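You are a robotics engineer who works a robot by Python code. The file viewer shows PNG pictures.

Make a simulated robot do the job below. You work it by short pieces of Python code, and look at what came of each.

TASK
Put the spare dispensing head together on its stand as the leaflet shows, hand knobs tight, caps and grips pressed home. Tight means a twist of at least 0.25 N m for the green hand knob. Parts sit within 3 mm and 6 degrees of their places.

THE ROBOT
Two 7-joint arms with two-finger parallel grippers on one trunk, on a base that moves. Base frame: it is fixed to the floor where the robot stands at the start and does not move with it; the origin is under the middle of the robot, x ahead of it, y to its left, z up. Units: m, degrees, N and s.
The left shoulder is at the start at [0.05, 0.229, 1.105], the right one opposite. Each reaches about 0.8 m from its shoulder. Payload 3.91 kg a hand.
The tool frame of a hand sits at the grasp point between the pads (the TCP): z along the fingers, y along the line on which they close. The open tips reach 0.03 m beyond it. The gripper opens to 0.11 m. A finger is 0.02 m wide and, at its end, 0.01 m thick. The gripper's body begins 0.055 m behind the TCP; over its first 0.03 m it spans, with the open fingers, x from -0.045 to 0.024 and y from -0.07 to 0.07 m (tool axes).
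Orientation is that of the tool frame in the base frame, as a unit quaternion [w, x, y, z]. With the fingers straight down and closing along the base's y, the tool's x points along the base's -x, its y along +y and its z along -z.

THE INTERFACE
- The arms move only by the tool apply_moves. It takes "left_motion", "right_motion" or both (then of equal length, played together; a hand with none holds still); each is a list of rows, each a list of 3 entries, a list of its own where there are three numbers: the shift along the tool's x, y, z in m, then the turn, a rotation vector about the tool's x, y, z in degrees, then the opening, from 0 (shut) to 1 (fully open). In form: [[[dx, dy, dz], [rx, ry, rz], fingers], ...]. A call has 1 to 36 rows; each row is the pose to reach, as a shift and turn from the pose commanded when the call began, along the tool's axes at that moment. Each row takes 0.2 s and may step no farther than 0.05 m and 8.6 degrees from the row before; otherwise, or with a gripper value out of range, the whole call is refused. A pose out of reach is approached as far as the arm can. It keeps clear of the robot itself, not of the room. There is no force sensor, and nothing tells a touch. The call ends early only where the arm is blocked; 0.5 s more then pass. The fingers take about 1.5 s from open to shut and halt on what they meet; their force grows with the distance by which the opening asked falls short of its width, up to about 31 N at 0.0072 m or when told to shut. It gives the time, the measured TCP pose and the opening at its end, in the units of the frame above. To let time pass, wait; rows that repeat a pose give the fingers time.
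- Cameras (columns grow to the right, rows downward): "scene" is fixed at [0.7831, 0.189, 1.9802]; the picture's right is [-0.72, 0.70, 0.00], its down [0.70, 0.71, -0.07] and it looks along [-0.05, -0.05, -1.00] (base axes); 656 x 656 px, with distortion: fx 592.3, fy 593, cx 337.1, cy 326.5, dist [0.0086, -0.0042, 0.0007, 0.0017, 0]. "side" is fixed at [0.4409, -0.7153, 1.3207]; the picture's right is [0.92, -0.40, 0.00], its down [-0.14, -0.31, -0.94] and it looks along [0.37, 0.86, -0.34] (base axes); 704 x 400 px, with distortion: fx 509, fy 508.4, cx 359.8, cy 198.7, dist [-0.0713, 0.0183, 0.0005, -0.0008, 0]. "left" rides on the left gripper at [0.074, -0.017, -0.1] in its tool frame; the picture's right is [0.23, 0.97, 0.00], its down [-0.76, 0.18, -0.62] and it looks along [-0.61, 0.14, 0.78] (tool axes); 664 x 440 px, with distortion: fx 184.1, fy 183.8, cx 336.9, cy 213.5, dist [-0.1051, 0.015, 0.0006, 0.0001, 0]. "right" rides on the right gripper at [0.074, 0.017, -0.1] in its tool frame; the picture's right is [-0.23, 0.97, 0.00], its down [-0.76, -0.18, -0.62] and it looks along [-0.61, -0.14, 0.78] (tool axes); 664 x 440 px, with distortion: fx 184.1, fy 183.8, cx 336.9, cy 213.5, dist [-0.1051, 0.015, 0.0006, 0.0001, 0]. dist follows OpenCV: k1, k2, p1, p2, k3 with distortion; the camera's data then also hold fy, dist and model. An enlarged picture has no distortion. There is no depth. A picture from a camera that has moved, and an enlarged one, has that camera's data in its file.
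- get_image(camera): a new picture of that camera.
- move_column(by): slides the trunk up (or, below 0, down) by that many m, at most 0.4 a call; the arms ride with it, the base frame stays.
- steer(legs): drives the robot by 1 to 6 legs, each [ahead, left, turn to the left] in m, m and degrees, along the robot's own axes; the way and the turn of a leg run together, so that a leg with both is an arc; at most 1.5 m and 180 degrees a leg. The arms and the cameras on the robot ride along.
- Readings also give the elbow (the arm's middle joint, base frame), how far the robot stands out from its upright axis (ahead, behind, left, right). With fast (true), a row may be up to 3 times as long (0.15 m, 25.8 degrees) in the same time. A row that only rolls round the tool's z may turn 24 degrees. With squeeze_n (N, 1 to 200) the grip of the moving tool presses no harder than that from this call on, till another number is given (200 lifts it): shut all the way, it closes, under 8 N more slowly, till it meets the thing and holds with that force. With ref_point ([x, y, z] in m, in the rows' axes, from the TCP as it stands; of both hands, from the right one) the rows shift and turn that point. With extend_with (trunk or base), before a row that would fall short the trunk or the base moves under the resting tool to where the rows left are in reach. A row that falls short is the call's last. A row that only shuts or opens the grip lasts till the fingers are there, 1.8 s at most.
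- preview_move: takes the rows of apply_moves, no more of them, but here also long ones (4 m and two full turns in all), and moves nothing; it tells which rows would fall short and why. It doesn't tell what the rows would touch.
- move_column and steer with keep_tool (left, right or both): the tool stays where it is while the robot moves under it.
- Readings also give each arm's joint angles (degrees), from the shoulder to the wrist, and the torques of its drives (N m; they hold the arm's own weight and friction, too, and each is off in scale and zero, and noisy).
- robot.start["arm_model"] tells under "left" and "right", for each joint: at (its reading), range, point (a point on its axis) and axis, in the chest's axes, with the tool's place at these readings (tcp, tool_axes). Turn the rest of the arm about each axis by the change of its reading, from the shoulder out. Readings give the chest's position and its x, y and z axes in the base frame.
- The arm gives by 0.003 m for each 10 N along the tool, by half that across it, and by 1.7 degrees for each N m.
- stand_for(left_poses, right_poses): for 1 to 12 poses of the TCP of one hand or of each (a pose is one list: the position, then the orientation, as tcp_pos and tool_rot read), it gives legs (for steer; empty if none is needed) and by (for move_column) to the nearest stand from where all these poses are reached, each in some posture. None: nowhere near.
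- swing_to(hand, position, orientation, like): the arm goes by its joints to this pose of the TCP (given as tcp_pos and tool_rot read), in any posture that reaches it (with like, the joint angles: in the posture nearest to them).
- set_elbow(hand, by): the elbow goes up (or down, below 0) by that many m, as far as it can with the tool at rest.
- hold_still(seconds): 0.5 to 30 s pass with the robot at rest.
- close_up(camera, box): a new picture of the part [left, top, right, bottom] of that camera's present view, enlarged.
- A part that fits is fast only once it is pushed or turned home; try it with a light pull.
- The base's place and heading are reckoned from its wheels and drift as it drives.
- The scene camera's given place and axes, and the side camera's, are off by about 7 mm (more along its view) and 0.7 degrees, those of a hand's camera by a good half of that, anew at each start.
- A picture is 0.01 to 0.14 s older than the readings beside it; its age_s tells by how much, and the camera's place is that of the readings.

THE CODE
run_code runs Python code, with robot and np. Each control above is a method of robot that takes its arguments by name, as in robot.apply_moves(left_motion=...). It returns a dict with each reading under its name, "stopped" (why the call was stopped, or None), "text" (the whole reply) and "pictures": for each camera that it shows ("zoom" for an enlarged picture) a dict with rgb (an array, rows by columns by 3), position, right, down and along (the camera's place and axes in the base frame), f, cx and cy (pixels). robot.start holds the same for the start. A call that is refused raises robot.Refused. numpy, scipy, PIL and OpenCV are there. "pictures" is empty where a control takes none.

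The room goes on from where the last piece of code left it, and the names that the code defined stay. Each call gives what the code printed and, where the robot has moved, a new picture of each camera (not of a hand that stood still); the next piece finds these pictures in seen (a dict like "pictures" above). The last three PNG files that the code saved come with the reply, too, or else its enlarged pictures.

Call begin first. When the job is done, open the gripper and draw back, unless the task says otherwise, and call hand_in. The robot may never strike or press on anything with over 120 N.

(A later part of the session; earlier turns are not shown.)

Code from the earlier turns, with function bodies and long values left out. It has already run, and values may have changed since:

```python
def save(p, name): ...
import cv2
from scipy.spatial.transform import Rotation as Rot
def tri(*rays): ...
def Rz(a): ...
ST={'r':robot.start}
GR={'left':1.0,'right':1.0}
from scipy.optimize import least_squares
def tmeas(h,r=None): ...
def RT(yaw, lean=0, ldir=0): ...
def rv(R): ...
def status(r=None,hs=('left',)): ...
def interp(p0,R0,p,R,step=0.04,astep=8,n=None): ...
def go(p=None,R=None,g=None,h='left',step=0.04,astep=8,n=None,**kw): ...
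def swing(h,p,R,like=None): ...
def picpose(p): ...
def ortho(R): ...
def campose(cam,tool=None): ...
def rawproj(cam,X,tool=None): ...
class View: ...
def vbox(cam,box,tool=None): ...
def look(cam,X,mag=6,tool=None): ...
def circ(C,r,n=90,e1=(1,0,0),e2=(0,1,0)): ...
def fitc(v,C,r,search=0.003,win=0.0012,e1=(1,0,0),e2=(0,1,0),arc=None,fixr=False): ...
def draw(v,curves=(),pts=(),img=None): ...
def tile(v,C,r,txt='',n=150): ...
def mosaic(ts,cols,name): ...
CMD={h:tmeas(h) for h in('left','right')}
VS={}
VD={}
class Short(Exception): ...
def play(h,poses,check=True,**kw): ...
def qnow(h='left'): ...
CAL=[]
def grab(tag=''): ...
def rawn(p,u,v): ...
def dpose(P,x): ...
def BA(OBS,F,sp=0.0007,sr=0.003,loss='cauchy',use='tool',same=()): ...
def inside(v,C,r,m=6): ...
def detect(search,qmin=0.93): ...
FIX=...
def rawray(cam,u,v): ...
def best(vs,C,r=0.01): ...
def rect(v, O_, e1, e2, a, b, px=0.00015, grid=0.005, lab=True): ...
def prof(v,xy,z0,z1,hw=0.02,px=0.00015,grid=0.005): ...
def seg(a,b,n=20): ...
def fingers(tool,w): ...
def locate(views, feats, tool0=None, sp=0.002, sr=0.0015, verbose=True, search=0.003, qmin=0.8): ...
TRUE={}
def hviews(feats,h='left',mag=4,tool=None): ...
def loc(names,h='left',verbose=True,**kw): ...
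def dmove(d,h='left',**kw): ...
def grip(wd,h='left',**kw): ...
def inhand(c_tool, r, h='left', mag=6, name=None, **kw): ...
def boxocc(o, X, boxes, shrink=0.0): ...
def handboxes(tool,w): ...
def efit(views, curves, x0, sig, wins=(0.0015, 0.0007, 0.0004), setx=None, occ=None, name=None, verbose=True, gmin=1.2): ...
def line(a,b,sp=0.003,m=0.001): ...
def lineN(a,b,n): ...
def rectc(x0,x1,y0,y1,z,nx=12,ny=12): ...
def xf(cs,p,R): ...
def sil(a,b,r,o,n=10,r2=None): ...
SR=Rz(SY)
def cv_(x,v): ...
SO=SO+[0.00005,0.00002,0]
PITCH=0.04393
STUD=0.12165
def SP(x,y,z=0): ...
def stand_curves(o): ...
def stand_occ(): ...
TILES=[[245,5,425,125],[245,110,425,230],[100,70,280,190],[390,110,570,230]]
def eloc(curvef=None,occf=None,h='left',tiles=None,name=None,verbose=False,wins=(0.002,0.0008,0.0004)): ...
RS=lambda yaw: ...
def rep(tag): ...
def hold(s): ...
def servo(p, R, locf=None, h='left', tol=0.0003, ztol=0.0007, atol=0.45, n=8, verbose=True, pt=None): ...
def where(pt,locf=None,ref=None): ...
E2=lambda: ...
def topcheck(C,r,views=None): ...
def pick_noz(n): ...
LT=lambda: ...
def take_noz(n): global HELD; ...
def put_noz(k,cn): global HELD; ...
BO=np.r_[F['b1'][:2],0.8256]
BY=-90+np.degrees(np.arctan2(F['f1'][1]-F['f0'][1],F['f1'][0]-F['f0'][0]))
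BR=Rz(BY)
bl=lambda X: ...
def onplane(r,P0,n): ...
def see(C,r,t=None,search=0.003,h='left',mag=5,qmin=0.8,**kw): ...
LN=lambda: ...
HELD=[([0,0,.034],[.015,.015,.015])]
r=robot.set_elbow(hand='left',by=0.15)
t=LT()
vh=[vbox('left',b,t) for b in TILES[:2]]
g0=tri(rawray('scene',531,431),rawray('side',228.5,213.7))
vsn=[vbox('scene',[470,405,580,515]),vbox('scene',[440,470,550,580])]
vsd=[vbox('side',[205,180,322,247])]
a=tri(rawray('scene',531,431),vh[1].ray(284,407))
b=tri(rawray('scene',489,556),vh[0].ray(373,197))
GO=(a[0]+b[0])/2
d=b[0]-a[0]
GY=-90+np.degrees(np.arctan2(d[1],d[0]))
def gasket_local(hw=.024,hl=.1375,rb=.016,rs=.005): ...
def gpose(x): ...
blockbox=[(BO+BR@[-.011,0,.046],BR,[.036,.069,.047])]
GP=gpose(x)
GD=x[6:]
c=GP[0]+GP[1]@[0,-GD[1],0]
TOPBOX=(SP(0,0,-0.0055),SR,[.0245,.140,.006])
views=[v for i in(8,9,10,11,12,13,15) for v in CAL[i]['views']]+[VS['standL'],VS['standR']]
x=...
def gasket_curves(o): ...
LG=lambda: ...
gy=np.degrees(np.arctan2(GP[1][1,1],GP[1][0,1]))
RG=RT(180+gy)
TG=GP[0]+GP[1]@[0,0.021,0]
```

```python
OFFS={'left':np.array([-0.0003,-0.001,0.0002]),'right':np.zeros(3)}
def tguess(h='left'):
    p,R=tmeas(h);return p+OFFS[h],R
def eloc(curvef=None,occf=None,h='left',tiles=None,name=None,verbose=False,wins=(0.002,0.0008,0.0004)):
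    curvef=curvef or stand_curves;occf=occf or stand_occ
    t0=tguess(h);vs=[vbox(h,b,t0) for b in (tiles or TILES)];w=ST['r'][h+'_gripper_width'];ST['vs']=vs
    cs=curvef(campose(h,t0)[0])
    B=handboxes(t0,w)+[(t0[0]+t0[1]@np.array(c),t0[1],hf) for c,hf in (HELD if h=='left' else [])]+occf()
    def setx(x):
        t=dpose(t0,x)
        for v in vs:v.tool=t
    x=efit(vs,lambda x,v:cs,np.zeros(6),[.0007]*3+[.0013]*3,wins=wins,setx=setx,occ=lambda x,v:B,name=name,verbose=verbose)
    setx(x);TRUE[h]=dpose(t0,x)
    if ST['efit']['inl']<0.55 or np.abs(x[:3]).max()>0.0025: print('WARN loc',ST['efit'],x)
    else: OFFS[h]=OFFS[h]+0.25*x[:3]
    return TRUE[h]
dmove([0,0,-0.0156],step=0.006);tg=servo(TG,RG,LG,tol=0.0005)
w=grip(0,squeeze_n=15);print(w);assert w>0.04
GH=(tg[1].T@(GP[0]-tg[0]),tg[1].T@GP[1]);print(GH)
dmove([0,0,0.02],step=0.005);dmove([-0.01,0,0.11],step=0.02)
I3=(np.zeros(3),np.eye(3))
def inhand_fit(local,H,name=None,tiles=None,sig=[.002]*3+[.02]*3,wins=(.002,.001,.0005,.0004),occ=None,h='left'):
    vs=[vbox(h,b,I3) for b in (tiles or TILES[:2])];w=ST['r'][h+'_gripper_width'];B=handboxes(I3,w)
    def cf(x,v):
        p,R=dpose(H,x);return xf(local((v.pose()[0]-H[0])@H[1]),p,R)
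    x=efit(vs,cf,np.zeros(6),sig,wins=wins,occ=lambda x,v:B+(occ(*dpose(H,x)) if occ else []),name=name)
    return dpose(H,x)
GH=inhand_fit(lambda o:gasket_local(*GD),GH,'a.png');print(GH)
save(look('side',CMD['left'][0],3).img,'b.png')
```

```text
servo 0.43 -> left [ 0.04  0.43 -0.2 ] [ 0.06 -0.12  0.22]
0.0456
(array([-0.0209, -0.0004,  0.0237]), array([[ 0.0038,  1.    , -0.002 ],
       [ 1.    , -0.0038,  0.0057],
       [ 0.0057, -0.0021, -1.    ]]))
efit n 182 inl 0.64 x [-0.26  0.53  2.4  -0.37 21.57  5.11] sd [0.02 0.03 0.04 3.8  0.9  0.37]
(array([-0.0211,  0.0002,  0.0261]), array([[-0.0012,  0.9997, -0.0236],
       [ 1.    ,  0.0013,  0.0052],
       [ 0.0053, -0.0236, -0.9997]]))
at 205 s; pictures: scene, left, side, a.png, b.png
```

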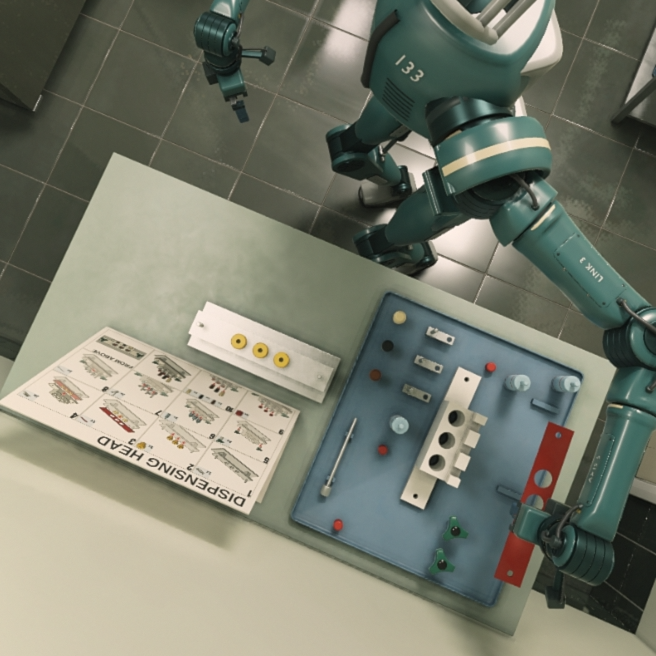

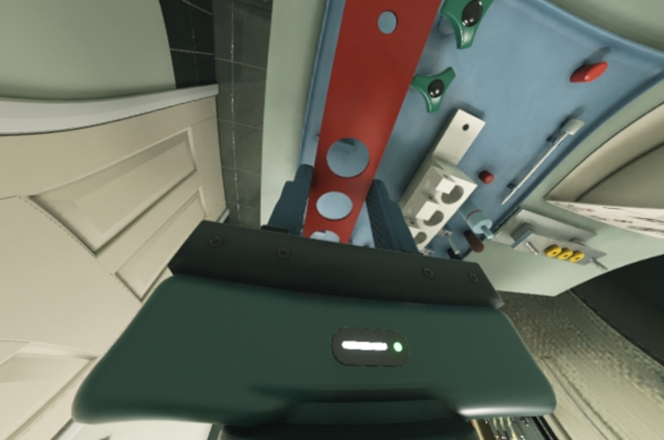

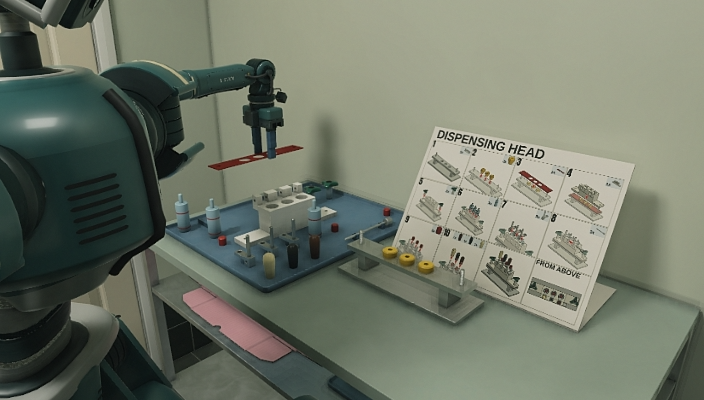

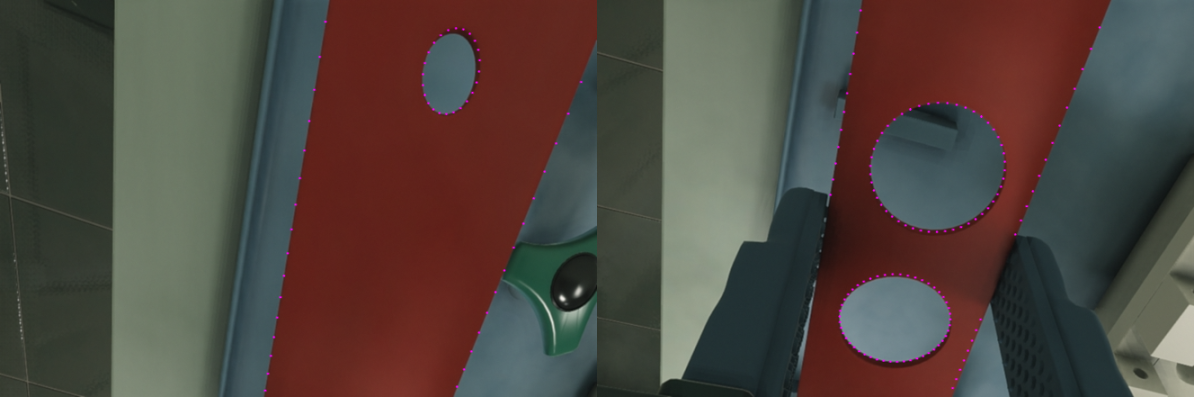

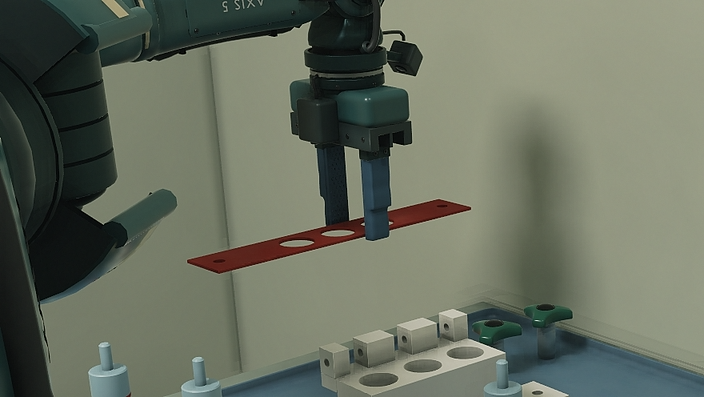

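```python
def plate_local(o,hw,hl,th,holes):
    # outline against the background of a flat plate (top at z=0), seen from o (local axes)
    cs=[]
    for a,b,nrm,n in [((-hw,-hl),(-hw,hl),(-1,0),70),((hw,-hl),(hw,hl),(1,0),70),((-hw,-hl),(hw,-hl),(0,-1),12),((-hw,hl),(hw,hl),(0,1),12)]:
        z=-th if np.dot(o[:2]-a,nrm)>0 else 0;cs.append(lineN((*a,z),(*b,z),n))
    for y,r,n in holes:
        c=circ((0,y,0),r,n);inw=np.array([0,y])-c[:,:2];vis=((o[:2]-c[:,:2])*inw).sum(1)>0
        c[vis,2]=-th;cs.append(c)
    return cs
GL=lambda o:plate_local(o,GD[0],GD[1],0.0025,[(k*PITCH,GD[2],48) for k in(-1,0,1)]+[(k*STUD,GD[3],24) for k in(-1,1)])
GH=inhand_fit(GL,GH);print(GH)
grip(0,squeeze_n=24)
go([0.84,0.10,1.0],RT(150),step=0.025,astep=6);go([0.82,-0.02,1.0],RT(90),step=0.025,astep=6)
go(SP(0,-0.021,0.085),RS(90),step=0.025)
GH=inhand_fit(GL,GH,'a.png');print(GH);status()
```

```text
efit n 181 inl 0.95 x [  0.15  -0.1   -2.28  -5.54 -25.79   1.22] sd [0.02 0.02 0.04 2.83 0.79 0.3 ]
(array([-0.021 ,  0.0001,  0.0238]), array([[-0.0025,  1.    ,  0.0021],
       [ 1.    ,  0.0025, -0.0003],
       [-0.0003,  0.0021, -1.    ]]))
efit n 181 inl 1.00 x [-0.    0.01  0.02 -0.67  0.25 -0.14] sd [0.02 0.02 0.05 2.67 0.79 0.29]
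(array([-0.021 ,  0.0001,  0.0239]), array([[-0.0023,  1.    ,  0.0019],
       [ 1.    ,  0.0023, -0.001 ],
       [-0.001 ,  0.0019, -1.    ]]))
left t 212.4 p [ 0.8166 -0.3076  0.9604] err mm [-0.2 -0.6  0.1] deg [-0.    0.   -0.08] w 0.0454 
   q [87.2, 61.1, -90.5, 96.0, -91.7, 87.1, -4.4] tq [12.04, 1.05, 6.96, 0.48, -0.09, -0.12, 0.07] chz 1.1739 elb [ 0.77 -0.01  1.16]
at 212 s; pictures: scene, left, side, a.png
```

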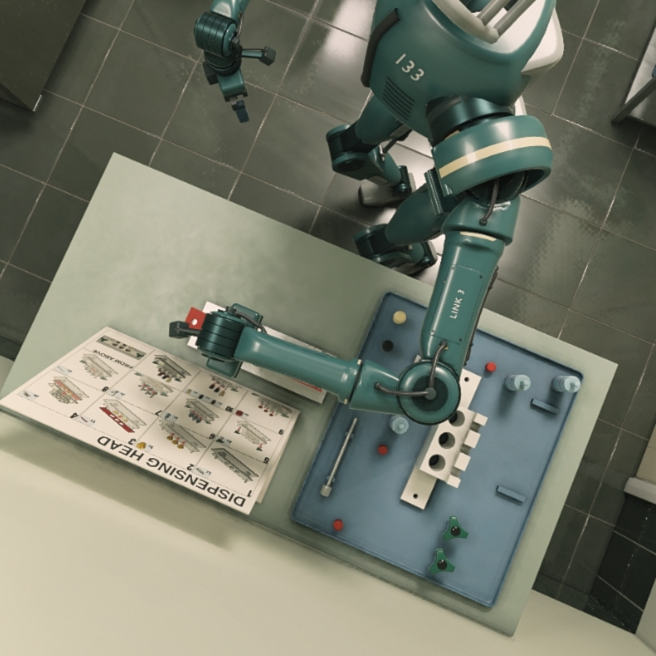

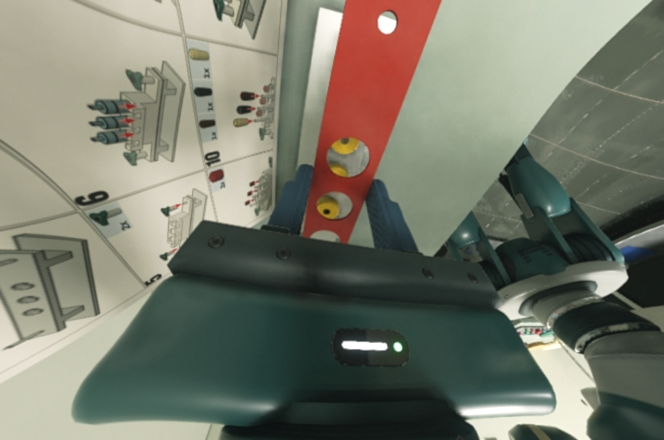

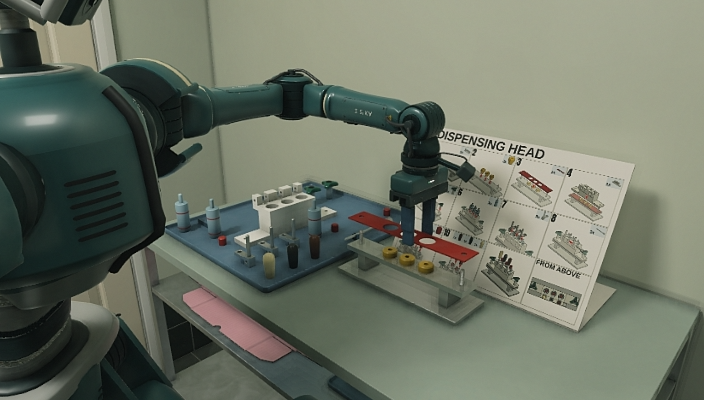

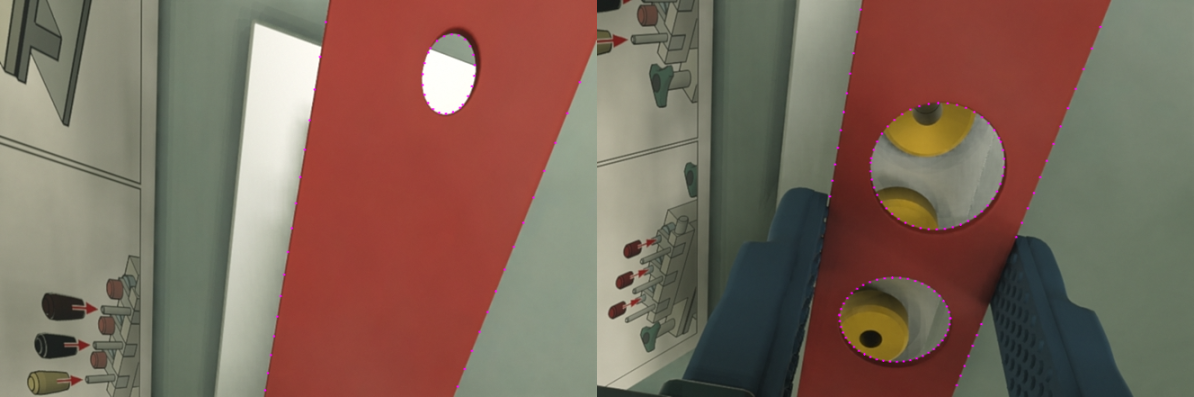

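```python
SL=[vbox('scene',[x,y,x+110,y+110]) for x,y in[(0,330),(70,320),(70,380),(150,345),(150,410),(200,385),(200,420)]]
DL=[vbox('side',[x,y,x+117,y+67]) for x,y in[(420,125),(520,145),(480,190),(520,200),(480,245),(500,270)]]
cTL=tri(rawray('scene',249,514),rawray('side',436,127));cTR=tri(rawray('scene',0,405),rawray('side',635,164));cBR=tri(rawray('scene',107,327),rawray('side',579,331));print(cTL,cTR,cBR)
LO=cBR[0];e1=cTR[0]-cTL[0];e1/=np.linalg.norm(e1);e2=cTR[0]-cBR[0];e2-=e1*(e2@e1);LH=np.linalg.norm(e2);e2/=LH;LW=np.linalg.norm(cTR[0]-cTL[0]);LO=LO-e1*LW
LP=[LO,e1,e2];print(LP,LW,LH)
PX=0.0003;HP=30
def hp(im):
    g=np.log(im.mean(2)+20).astype(np.float32);return cv2.GaussianBlur(g,(0,0),1.2)-cv2.GaussianBlur(g,(0,0),6)
def lpt(a,b): return LP[0]+np.multiply.outer(a,LP[1])+np.multiply.outer(b,LP[2])
def patch(v,a,b,n):
    g=np.arange(-n,n+1)*PX;X=lpt(a+g[None,:]+0*g[:,None],b+g[:,None]+0*g[None,:])
    c=X[[0,0,-1,-1],[0,-1,0,-1]];o,R=v.pose()
    if ((c-o)@R[:,2]).min()<0.03:return None
    Q=v.proj(c);h_,w_=v.img.shape[:2]
    if Q.min()<1 or Q[:,0].max()>w_-2 or Q[:,1].max()>h_-2:return None
    return hp(v.sample(X))
def match(big,tpl):
    r=cv2.matchTemplate(big,tpl,cv2.TM_CCOEFF_NORMED);i,j=np.unravel_index(r.argmax(),r.shape)
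    if not(0<i<r.shape[0]-1 and 0<j<r.shape[1]-1):return None
    dx=0.5*(r[i,j-1]-r[i,j+1])/(r[i,j-1]-2*r[i,j]+r[i,j+1]);dy=0.5*(r[i-1,j]-r[i+1,j])/(r[i-1,j]-2*r[i,j]+r[i+1,j])
    return np.array([j+dx-(r.shape[1]-1)/2,i+dy-(r.shape[0]-1)/2])*PX,r[i,j]
def mkref():
    REF={}
    for a in np.arange(0.015,LW-0.01,0.012):
        for b in np.arange(0.015,LH-0.01,0.012):
            v=best(SL,lpt(a,b));t=patch(v,a,b,HP)
            if t is None:continue
            gy_,gx_=np.gradient(t);ev=np.linalg.eigvalsh([[(gx_**2).mean(),(gx_*gy_).mean()],[(gx_*gy_).mean(),(gy_**2).mean()]])
            if ev[0]>1.2e-4:REF[(a,b)]=t
    return REF
def lmatch(vs,srch=8,qmin=0.75,occ=None,stride=1):
    out=[];keys=list(REF)[::stride];Xs=np.array([lpt(*k) for k in keys])
    for v in vs:
        o,R=v.pose();ok=(Xs-o)@R[:,2]>0.03;Q=v.proj(Xs);h_,w_=v.img.shape[:2]
        ok&=(Q[:,0]>0)&(Q[:,1]>0)&(Q[:,0]<w_)&(Q[:,1]<h_)
        if occ is not None: ok&=~boxocc(o,Xs,occ)
        for i in np.where(ok)[0]:
            a,b=keys[i];big=patch(v,a,b,HP+srch)
            if big is None:continue
            m=match(big,REF[keys[i]])
            if m and m[1]>qmin: out.append((v,(a,b),m[0],v.proj(lpt(a+m[0][0],b+m[0][1])),m[1]))
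    return out
hv=[v for i in(8,9,10,11,12,13,14,15) for v in CAL[i]['views']]
for it in range(3):
    REF=mkref();M=lmatch(DL+(hv if it else []),srch=22 if it==0 else 8);Xs=[];ms=[]
    for v,k,d,q,s_ in M:
        o=FIX['scene'][0];d0=lpt(*k)-o;X,e=tri((o,d0/np.linalg.norm(d0)),v.ray(*q));Xs.append(X);ms.append(e[0])
    Xs=np.array(Xs);nn=np.cross(LP[1],LP[2]);A=np.c_[np.ones(len(Xs)),(Xs-LP[0])@LP[1],(Xs-LP[0])@LP[2]];hh=(Xs-LP[0])@nn
    s=least_squares(lambda c:(A@c-hh)*1e3,np.zeros(3),loss='cauchy',f_scale=.2,x_scale=1e-3);c=s.x
    e1=LP[1]+c[1]*nn;e2=LP[2]+c[2]*nn;e1/=np.linalg.norm(e1);e2-=e1*(e2@e1);e2/=np.linalg.norm(e2);LP=[LP[0]+c[0]*nn,e1,e2]
    print(len(REF),len(M),c,'res',np.median(np.abs(s.fun)),'miss',np.median(ms)*1e3)
REF=mkref()
for i in range(8,16):
    M=lmatch(CAL[i]['views']);print(i,len(M),np.round(np.median([m[2] for m in M],0)*1e3,2) if M else None)
M=lmatch(DL);print(len(M),np.round(np.median([m[2] for m in M],0)*1e3,2))
save(draw(SL[3],pts=[lpt(*k) for k in REF]),'a.png')
```

```text
(array([ 1.0431, -0.1714,  1.0832]), [0.0007410682887004793, 0.0007410682887002252]) (array([ 1.0511, -0.5873,  1.0831]), [0.001367752790590369, 0.0013677527905903597]) (array([ 0.8993, -0.5918,  0.8251]), [0.0012963434799374229, 0.0012963434799372917])
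[array([ 0.8913, -0.1759,  0.8252]), array([ 0.0193, -0.9998, -0.0003]), array([0.5073, 0.0095, 0.8617])] 0.41595583435179134 0.2993393452940156
482 306 [-0.0003  0.0055  0.0085] res 0.03371586821017013 miss 0.06866122289560077
471 985 [ 0.0001 -0.0004 -0.    ] res 0.06829914189845843 miss 0.0534371760865341
468 982 [ 0. -0.  0.] res 0.06602579131654568 miss 0.05471484671802831
8 48 [-0.04  0.03]
9 44 [ 0.12 -0.03]
10 78 [-0.07  0.12]
11 77 [0.02 0.13]
12 40 [0.07 0.1 ]
13 93 [-0.01  0.03]
14 213 [-0.21 -0.05]
15 39 [-0.02 -0.1 ]
350 [-0.11 -0.08]
at 212 s; pictures: a.png
```

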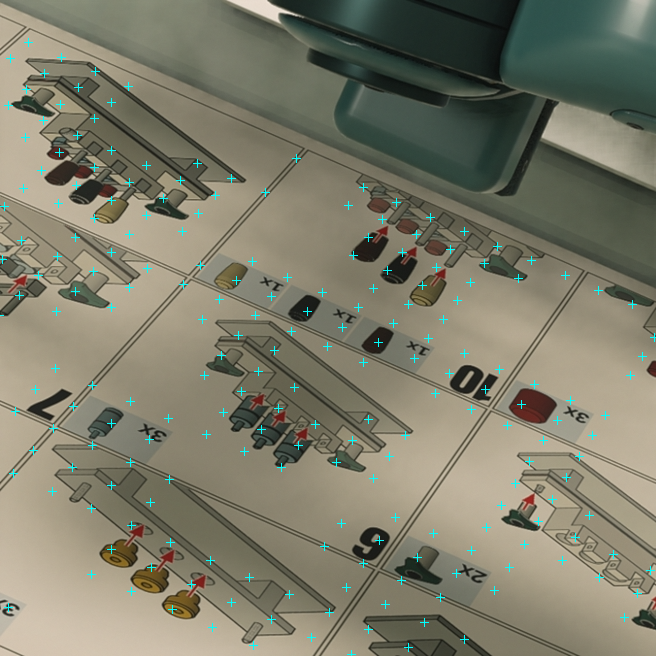

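```python
def lloc(h='left',verbose=False,nt=2,extra=None):
    t0=tguess(h);keys=list(REF);Xs=np.array([lpt(*k) for k in keys]);o,R=campose(h,t0);w=ST['r'][h+'_gripper_width']
    B=handboxes(t0,w)+[(t0[0]+t0[1]@np.array(c),t0[1],hf) for c,hf in (HELD if h=='left' else [])]+STATIC
    Y=(Xs-o)@R;ok=(Y[:,2]>0.03)&(np.hypot(Y[:,0],Y[:,1])<2.2*Y[:,2])&~boxocc(o,Xs,B);Q,_=rawproj(h,Xs,t0)
    ok&=(Q[:,0]>20)&(Q[:,0]<644)&(Q[:,1]>5)&(Q[:,1]<435);wt=ok/(np.linalg.norm(Y,axis=1)+.05)**2;vs=[];bw,bh=200,132
    for k in range(nt):
        cand=[(x,y) for x in range(30,440,15) for y in range(0,300,12)]
        sc=[wt[(Q[:,0]>x+8)&(Q[:,0]<x+bw-8)&(Q[:,1]>y+8)&(Q[:,1]<y+bh-8)].sum() for x,y in cand]
        if max(sc)<=0:break
        x,y=cand[int(np.argmax(sc))];vs.append(vbox(h,[x,y,x+bw,y+bh],t0));wt[(Q[:,0]>x)&(Q[:,0]<x+bw)&(Q[:,1]>y)&(Q[:,1]<y+bh)]=0
    M=lmatch(vs,srch=12,occ=B);ST['vs']=vs
    if len(M)<8: print('WARN lloc few',len(M));TRUE[h]=t0;return t0
    X=np.array([lpt(*m[1]) for m in M]);yo=np.array([m[0].nrm(*m[3])[:2] for m in M])
    def f(x,raw=False):
        o,R=campose(h,dpose(t0,x));Y=(X-o)@R;e=((Y[:,:2]/Y[:,2:]-yo)*Y[:,2:]**2/np.linalg.norm(Y,axis=1,keepdims=True)).ravel()
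        if raw:return e
        e=e/0.00015;return np.r_[np.sign(e)*np.sqrt(np.log1p(e*e)),x[:3]/.0008,x[3:]/.0013]
    s=least_squares(f,np.zeros(6),x_scale=1e-3);x=s.x;res=np.median(np.abs(f(x,True)))
    if verbose or res>0.00015 or np.abs(x[:3]).max()>0.0025: print('lloc n',len(M),'res %.3f'%(res*1e3),np.round(x*1e3,2))
    OFFS[h]=OFFS[h]+0.25*x[:3];TRUE[h]=dpose(t0,x)
    for v in vs:v.tool=TRUE[h]
    return TRUE[h]
STATIC=[TOPBOX]
def toolfor(H,p,R):
    Rt_=R@H[1].T;return np.array(p)-Rt_@H[0],Rt_
def partpose(H,t): return t[0]+t[1]@H[0],t[1]@H[1]
def pservo(H,p,R,locf=None,**kw): return servo(p,R@H[1].T,locf or lloc,pt=H[0],**kw)
def preport(H,t=None,R0=None):
    t=t or lloc();p,R=partpose(H,t);c=partpose(H,CMD['left'])[0]
    print(' part at',np.round((p-SO)@SR*1e3,2),'rot',np.round(rv(SR.T@R@(np.eye(3) if R0 is None else R0.T)),2),'true-cmd',np.round((p-c)*1e3,2),'tq',ST['r']['left_joint torques']);return (p-SO)@SR
HELD=[(GH[0],[.14,.025,.003])]
RGS=SR@Rz(180)
t=lloc(verbose=True);preport(GH,t,Rz(180))
go(*toolfor(GH,SP(0,0,0.034),RGS),step=0.01)
t=pservo(GH,SP(0,0,0.0335),RGS,atol=0.13,tol=0.0003);preport(GH,t,Rz(180))
vs=[look('side',SP(0,k*0.09,0.03)) for k in(1,-1)];pp=partpose(GH,t)
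x=efit(vs,lambda x,v:xf(GL((v.pose()[0]-pp[0])@pp[1]),*dpose(pp,x)),np.zeros(6),[.0005]*3+[.003]*3,occ=lambda x,v:handboxes(t,.045),name='a.png')
```

```text
lloc n 118 res 0.021 [ 0.28  0.73 -0.58 -0.71 -0.68 -0.35]
 part at [-0.24 -0.83 60.81] rot [ 0.07  0.02 -0.24] true-cmd [-0.15 -0.83 -0.34] tq [12.04, 1.05, 6.96, 0.48, -0.09, -0.12, 0.07]
 servo 0.63 0.51 0.70 0.66 0.72 0.65 0.59 1.02 0.67 -> left [-0.51  0.43  0.53] [ 0.06 -0.03 -0.17]
 part at [ 0.5  -0.44 32.97] rot [-0.06  0.03  0.17] true-cmd [ 0.17  0.18 -0.06] tq [11.54, 1.37, 6.64, 0.05, -0.01, -0.04, 0.04]
efit n 401 inl 0.87 x [-0.43 -0.29 -0.32 -0.89 -4.27 -0.52] sd [0.27 0.21 0.17 0.35 0.47 0.58]
at 218 s; pictures: scene, left, side, a.png
```

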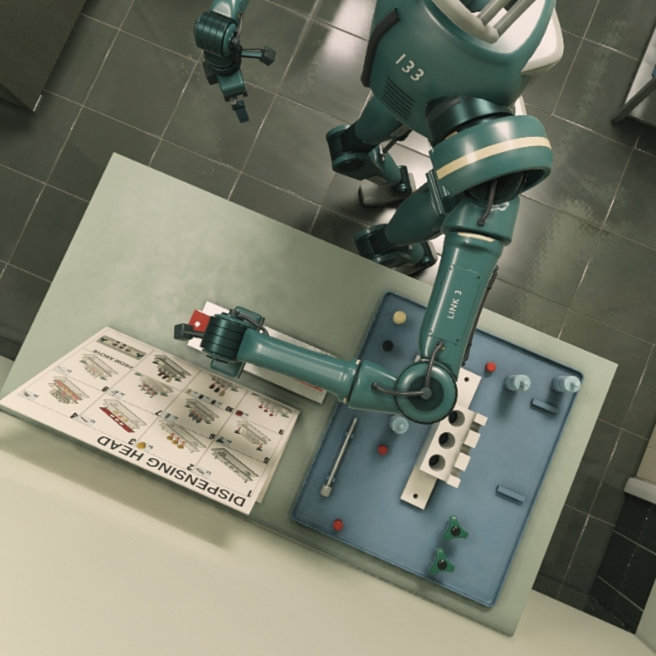

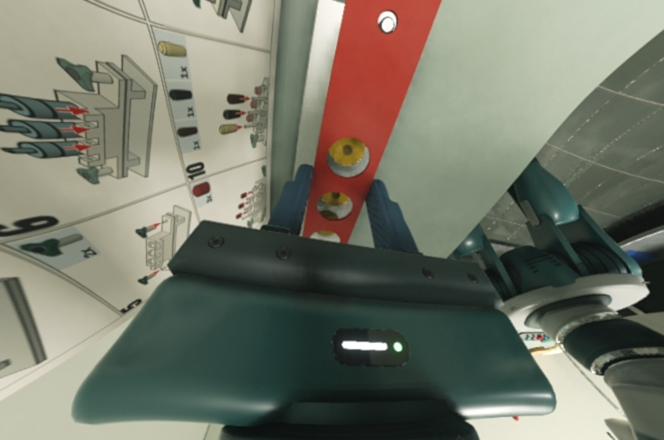

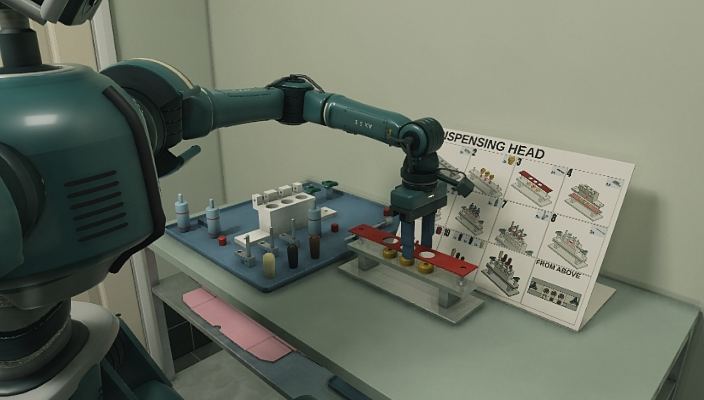

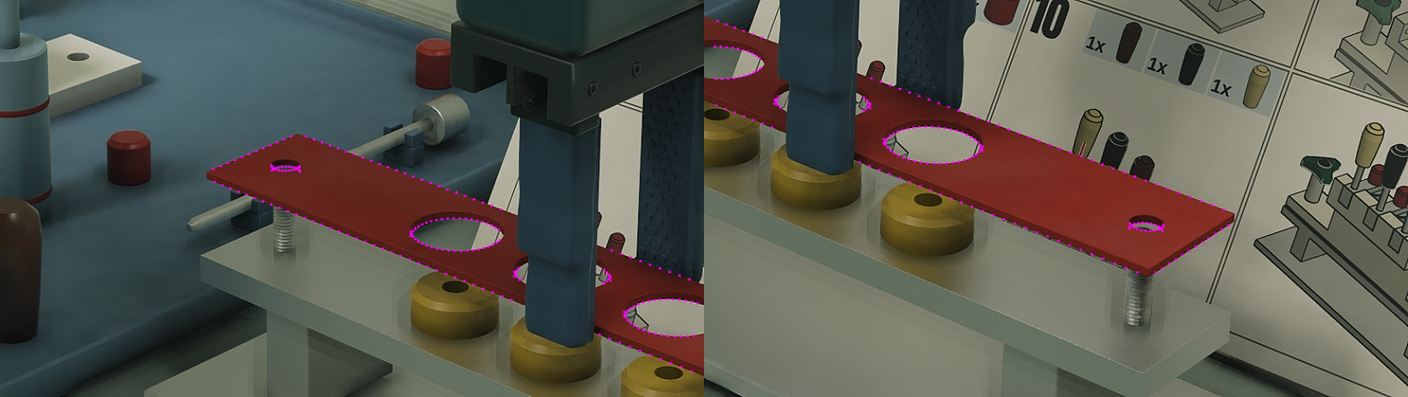

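```python
def servo2(p,R,locf=None,h='left',tol=0.00025,ztol=0.0008,atol=0.4,n=6,pt=None,back=(0,0,0.006),gain=0.9):
    p=np.array(p,float);pt=np.zeros(3) if pt is None else np.array(pt,float);locf=locf or lloc;log=[];back=np.array(back,float);bn=back/np.linalg.norm(back)
    for i in range(n+1):
        t=locf();e=p-(t[0]+t[1]@pt);a=rv(R@t[1].T);el=np.linalg.norm(e-bn*(e@bn));log.append('%.2f/%.2f'%(el*1e3,np.linalg.norm(a)))
        if (el<tol and abs(e@bn)<ztol and np.linalg.norm(a)<atol) or i==n: break
        assert np.linalg.norm(e)<0.008 and np.linalg.norm(a)<4,(e,a)
        g=gain if i<2 else 0.6
        p0,R0=CMD[h];Rn=Rot.from_rotvec(np.radians(a)*g).as_matrix()@R0 if np.linalg.norm(a)>=atol*0.7 else R0
        pn=p0+R0@pt+g*e-Rn@pt;G_=GR[h]
        play(h,[(pn+back,Rn,G_),(pn+back,Rn,G_),(pn+back*2/3,Rn,G_),(pn+back/3,Rn,G_),(pn,Rn,G_)],check=False)
    print(' servo',' '.join(log),'-> left',np.round(e*1e3,2),np.round(a,2))
    return t
def pservo(H,p,R,locf=None,**kw): return servo2(p,R@H[1].T,locf or lloc,pt=H[0],**kw)
t=pservo(GH,SP(0,0,0.0335),RGS,atol=0.12,tol=0.00025);preport(GH,t,Rz(180))
save(look('left',SP(0,-STUD,0.028),6,t).img,'a.png')
```

```text
servo 0.66/0.18 0.25/0.18 0.39/0.18 0.29/0.32 0.45/0.32 0.38/0.17 0.40/0.17 -> left [-0.11 -0.38  0.75] [ 0.07  0.06 -0.14]
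 part at [ 0.12  0.38 32.75] rot [-0.07 -0.06  0.14] true-cmd [ 0.08  1.25 -0.22] tq [11.7, 0.48, 6.38, -0.04, -0.13, -0.16, 0.06]
at 226 s; pictures: scene, side, a.png
```

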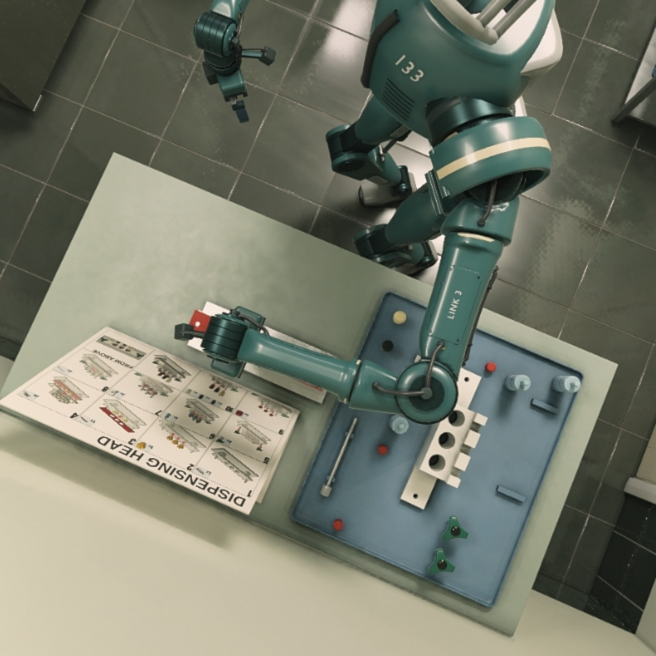

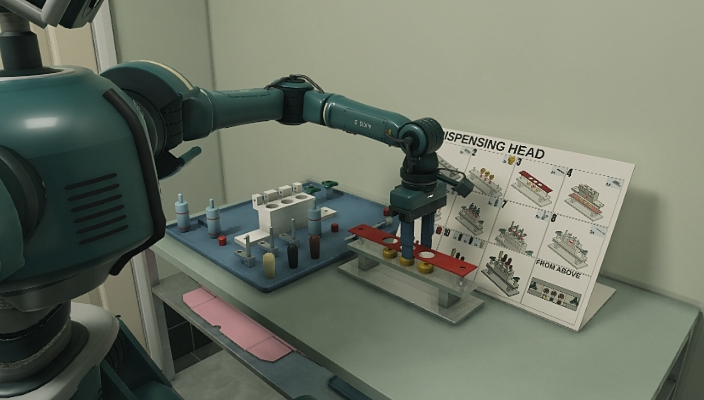

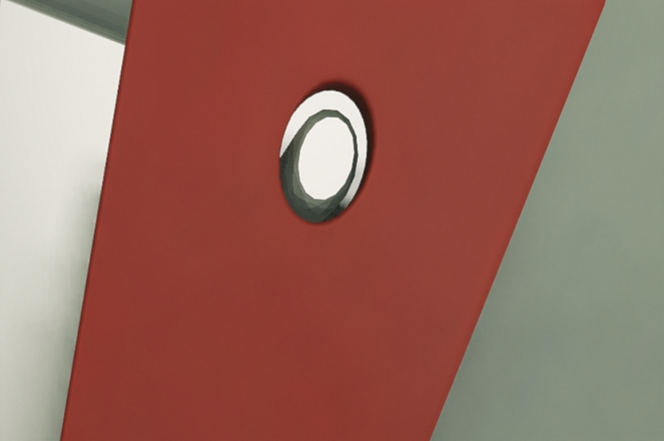

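```python
for dz in(0.005,0.005,0.006,0.005,0.0045):
    dmove([0,0,-dz],check=False,step=0.0025);X=preport(GH,None,Rz(180))
    H2=inhand_fit(GL,GH,wins=(.001,.0005));a=np.linalg.norm(rv(H2[1]@GH[1].T))
    if a>0.8 or np.linalg.norm(H2[0]-GH[0])>0.0008: print('moved in hand',a);break
save(look('side',SP(0,0,0.01),4).img,'a.png')
```

```text
part at [ 0.24  0.33 27.33] rot [-0.06  0.03  0.15] true-cmd [ 0.2   1.2  -0.65] tq [12.14, 1.04, 6.49, 0.29, -0.1, -0.13, 0.12]
efit n 181 inl 0.91 x [ 0.    0.02  0.04 -0.83 -1.86 -0.31] sd [0.03 0.02 0.05 2.89 0.89 0.31]
 part at [ 0.14  0.28 23.21] rot [-0.06  0.02  0.15] true-cmd [0.11 1.15 0.24] tq [11.67, 1.16, 6.7, 0.21, -0.08, -0.11, 0.11]
efit n 177 inl 0.90 x [-0.01  0.01  0.06 -2.79 -0.15 -0.49] sd [0.03 0.02 0.05 3.   0.96 0.32]
 part at [-0.04 -0.27 17.35] rot [0.01 0.   0.15] true-cmd [-0.06  0.6   0.37] tq [12.29, 1.51, 6.52, 0.29, 0.02, 0.05, 0.11]
efit n 177 inl 0.80 x [-0.03  0.    0.   -1.73  1.3  -1.06] sd [0.03 0.03 0.05 3.04 0.94 0.34]
 part at [-0.09 -0.09 11.99] rot [ 0.02 -0.01  0.17] true-cmd [-0.12  0.78  0.01] tq [11.92, 0.51, 6.31, 0.15, -0.09, -0.11, 0.15]
efit n 179 inl 0.66 x [ 0.09  0.04  0.19 -0.56 -0.64 -0.32] sd [0.03 0.03 0.09 3.25 1.32 0.36]
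 part at [-0.07  0.09  7.52] rot [-0.07 -0.09  0.14] true-cmd [-0.1   0.96  0.04] tq [12.07, 0.5, 6.7, 0.25, -0.12, -0.13, 0.11]
efit n 166 inl 0.66 x [ 0.01  0.02  0.33 -2.09  1.5  -0.19] sd [0.03 0.03 0.1  3.04 1.51 0.38]
at 230 s; pictures: scene, left, side, a.png
```

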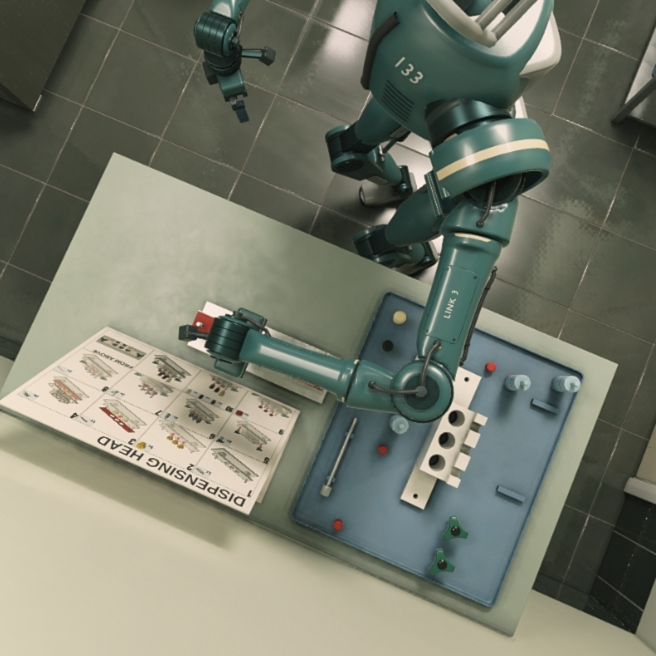

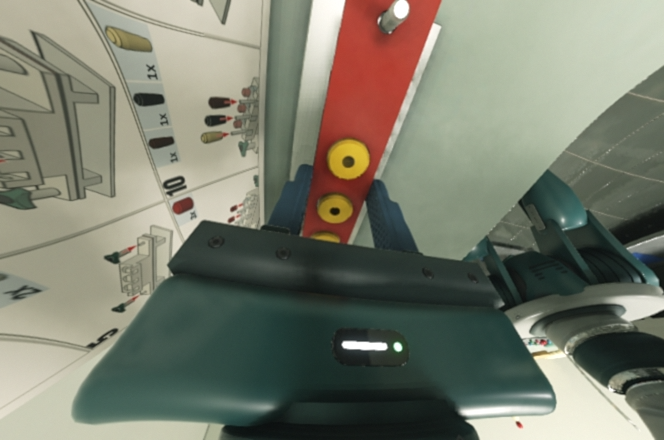

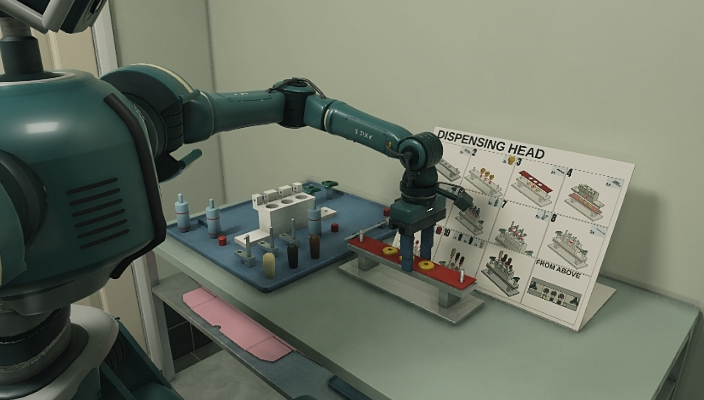

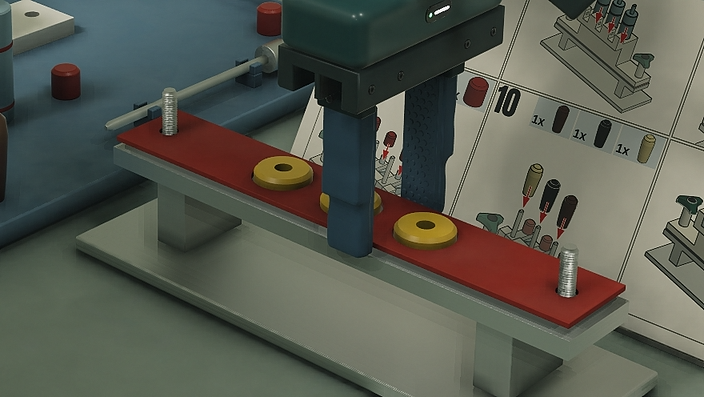

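```python
dmove([0,0,-0.001],check=False)
grip(0.058);HELD=[];dmove([0,0,0.03],step=0.01);dmove([0,0,0.06])
vs=[look('side',SP(0,k*0.09,0.0)) for k in(1,-1)];pp=(SP(0,0,0.0025),SR)
x=efit(vs,lambda x,v:xf(gasket_local(*GD),*dpose(pp,x)),np.zeros(6),[.0005,.0005,.002]+[.003]*3,occ=lambda x,v:stand_occ(),name='a.png')
for k in(-1,0,1):
    C,r_,q=fitc(best(vs,SP(0,k*PITCH,.012)),SP(0,k*PITCH,.0121),.0044);print(np.round((C-SO)@SR*1e3,2),q)
```

```text
efit n 278 inl 0.88 x [-0.09 -0.11  0.4   1.07 -3.82  4.15] sd [0.32 0.25 0.21 0.45 0.58 0.7 ]
[  0.18 -43.88  12.1 ] 1.0
[-0.61  0.29 12.1 ] 1.0
[ 0.01 43.55 12.1 ] 1.0
at 233 s; pictures: scene, left, side, a.png
```

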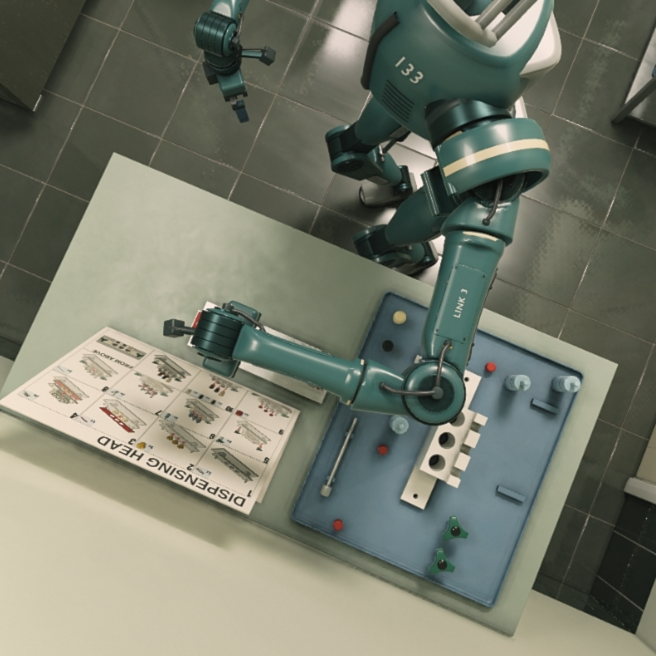

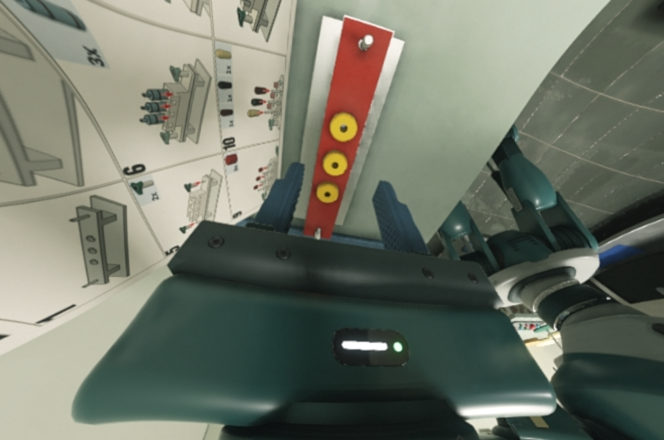

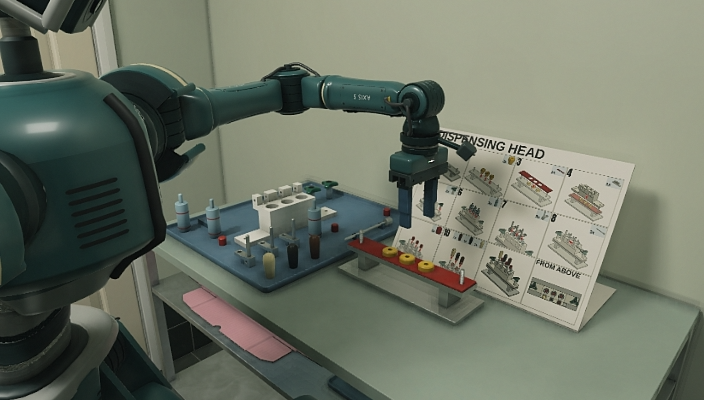

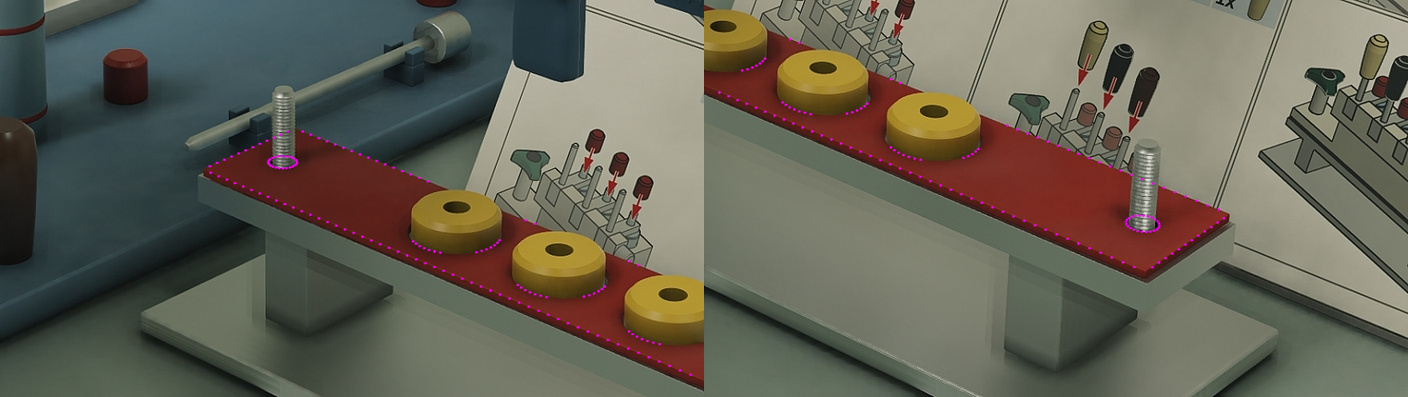

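```python
BD=dict(hx=.024,hy=.0677,ht=.070,ox=.046,lx=.026,lt=.092,gap=.00825,fy=.1375,ft=.0121,px=.036,pz=.081,pr=.0036,br=.01545,fr=.00485,oz=.058)
def block_local(o,D_=None,bores=(-1,0,1),feet=(-1,1)):
    d=D_ or BD;hx,hy,ht,ox,lx,lt,gap,fy,ft=[d[k] for k in('hx','hy','ht','ox','lx','lt','gap','fy','ft')]
    cs=[lineN((hx,-hy,ht),(hx,hy,ht),44)]
    for s_ in(-1,1):
        cs+=[lineN((-lx,s_*hy,ht),(hx,s_*hy,ht),16),lineN((-hx,s_*fy,ft),(hx,s_*fy,ft),12)]
        for x_ in(-hx,hx): cs.append(lineN((x_,s_*hy,ft),(x_,s_*fy,ft),18))
        cs.append(lineN((hx,s_*hy,ft),(hx,s_*hy,ht),14));cs.append(lineN((-ox,s_*hy,d['oz']),(-ox,s_*hy,lt),10))
        for y0,y1 in[(gap,PITCH-gap),(PITCH+gap,hy)]:
            y0,y1=sorted((s_*y0,s_*y1));cs+=rectc(-ox,-lx,y0,y1,lt,8,8)
            for yy,nn_ in((y0,-1),(y1,1)):
                if nn_*(o[1]-(np.sign(yy)*round(abs(yy),3)))>0.01: cs.append(circ((-d['px'],yy,d['pz']),d['pr'],16,(1,0,0),(0,0,1)))
    for k in bores: cs.append(circ((0,k*PITCH,ht),d['br'],48))
    for k in feet: cs.append(circ((0,k*STUD,ft),d['fr'],24))
    return cs
def block_boxes(p,R):
    d=BD;B=[((0,0,.035),(d['hx']-3e-4,d['hy']-3e-4,.0347)),((-.035,0,.064),(.0107,d['hy']-3e-4,.0057))]
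    for s_ in(-1,1):
        for y0,y1 in[(d['gap'],PITCH-d['gap']),(PITCH+d['gap'],d['hy'])]: B.append(((-.036,s_*(y0+y1)/2,.081),(.0097,(y1-y0)/2-3e-4,.0107)))
    return [(p+R@np.array(c),R,hf) for c,hf in B]
keys=['hx','hy','ht','ox','lx','lt','gap','fy','ft','px','pz','pr','br']
views=[VS[3],VS[1],VD[1]]+[v for i in range(8) for v in CAL[i]['views']]
ol={id(v):(v.pose()[0]-BO)@BR for v in views}
def cf(x,v):
    d=dict(BD);d.update(zip(keys,x[3:]));R=Rz(BY+np.degrees(x[2]));return xf(block_local(ol[id(v)],d),BO+[x[0],x[1],0],R)
x=efit(views,cf,[0,0,0]+[BD[k] for k in keys],[.0005,.0005,.005]+[.001]*len(keys),wins=(.001,.0005,.0004),occ=lambda x,v:block_boxes(BO,BR)+(handboxes(v.tool,.11) if v.cam=='left' else []),name='a.png')
BD.update(zip(keys,x[3:]));BO=BO+[x[0],x[1],0];BY+=np.degrees(x[2]);BR=Rz(BY)
go([0.82,-0.2,1.02]);go([0.826,0.0,1.04],RT(45));go([0.826,0.106,1.0],RT(BY+90),g=0.088/.11);status()
```

```text
efit n 8519 inl 0.87 x [  0.    -0.01   0.13  23.94  67.75  69.96  45.77  25.94  91.88   8.54 137.64  12.07  35.85  81.18   3.12  15.42] sd [0.   0.   0.03 0.   0.   0.01 0.01 0.01 0.01 0.   0.01 0.01 0.02 0.03 0.02 0.  ]
left t 236.9 p [0.8262 0.1074 1.0018] err mm [0.2 1.4 1.8] deg [-0.31  0.18  0.09] w 0.0885 
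   q [93.5, 125.7, -87.0, 106.3, -89.9, 96.1, -150.0] tq [-1.54, 0.28, 6.2, 0.54, -0.09, -0.05, 0.12] chz 1.1673 elb [0.56 0.25 1.16]
at 237 s; pictures: scene, left, side, a.png
```

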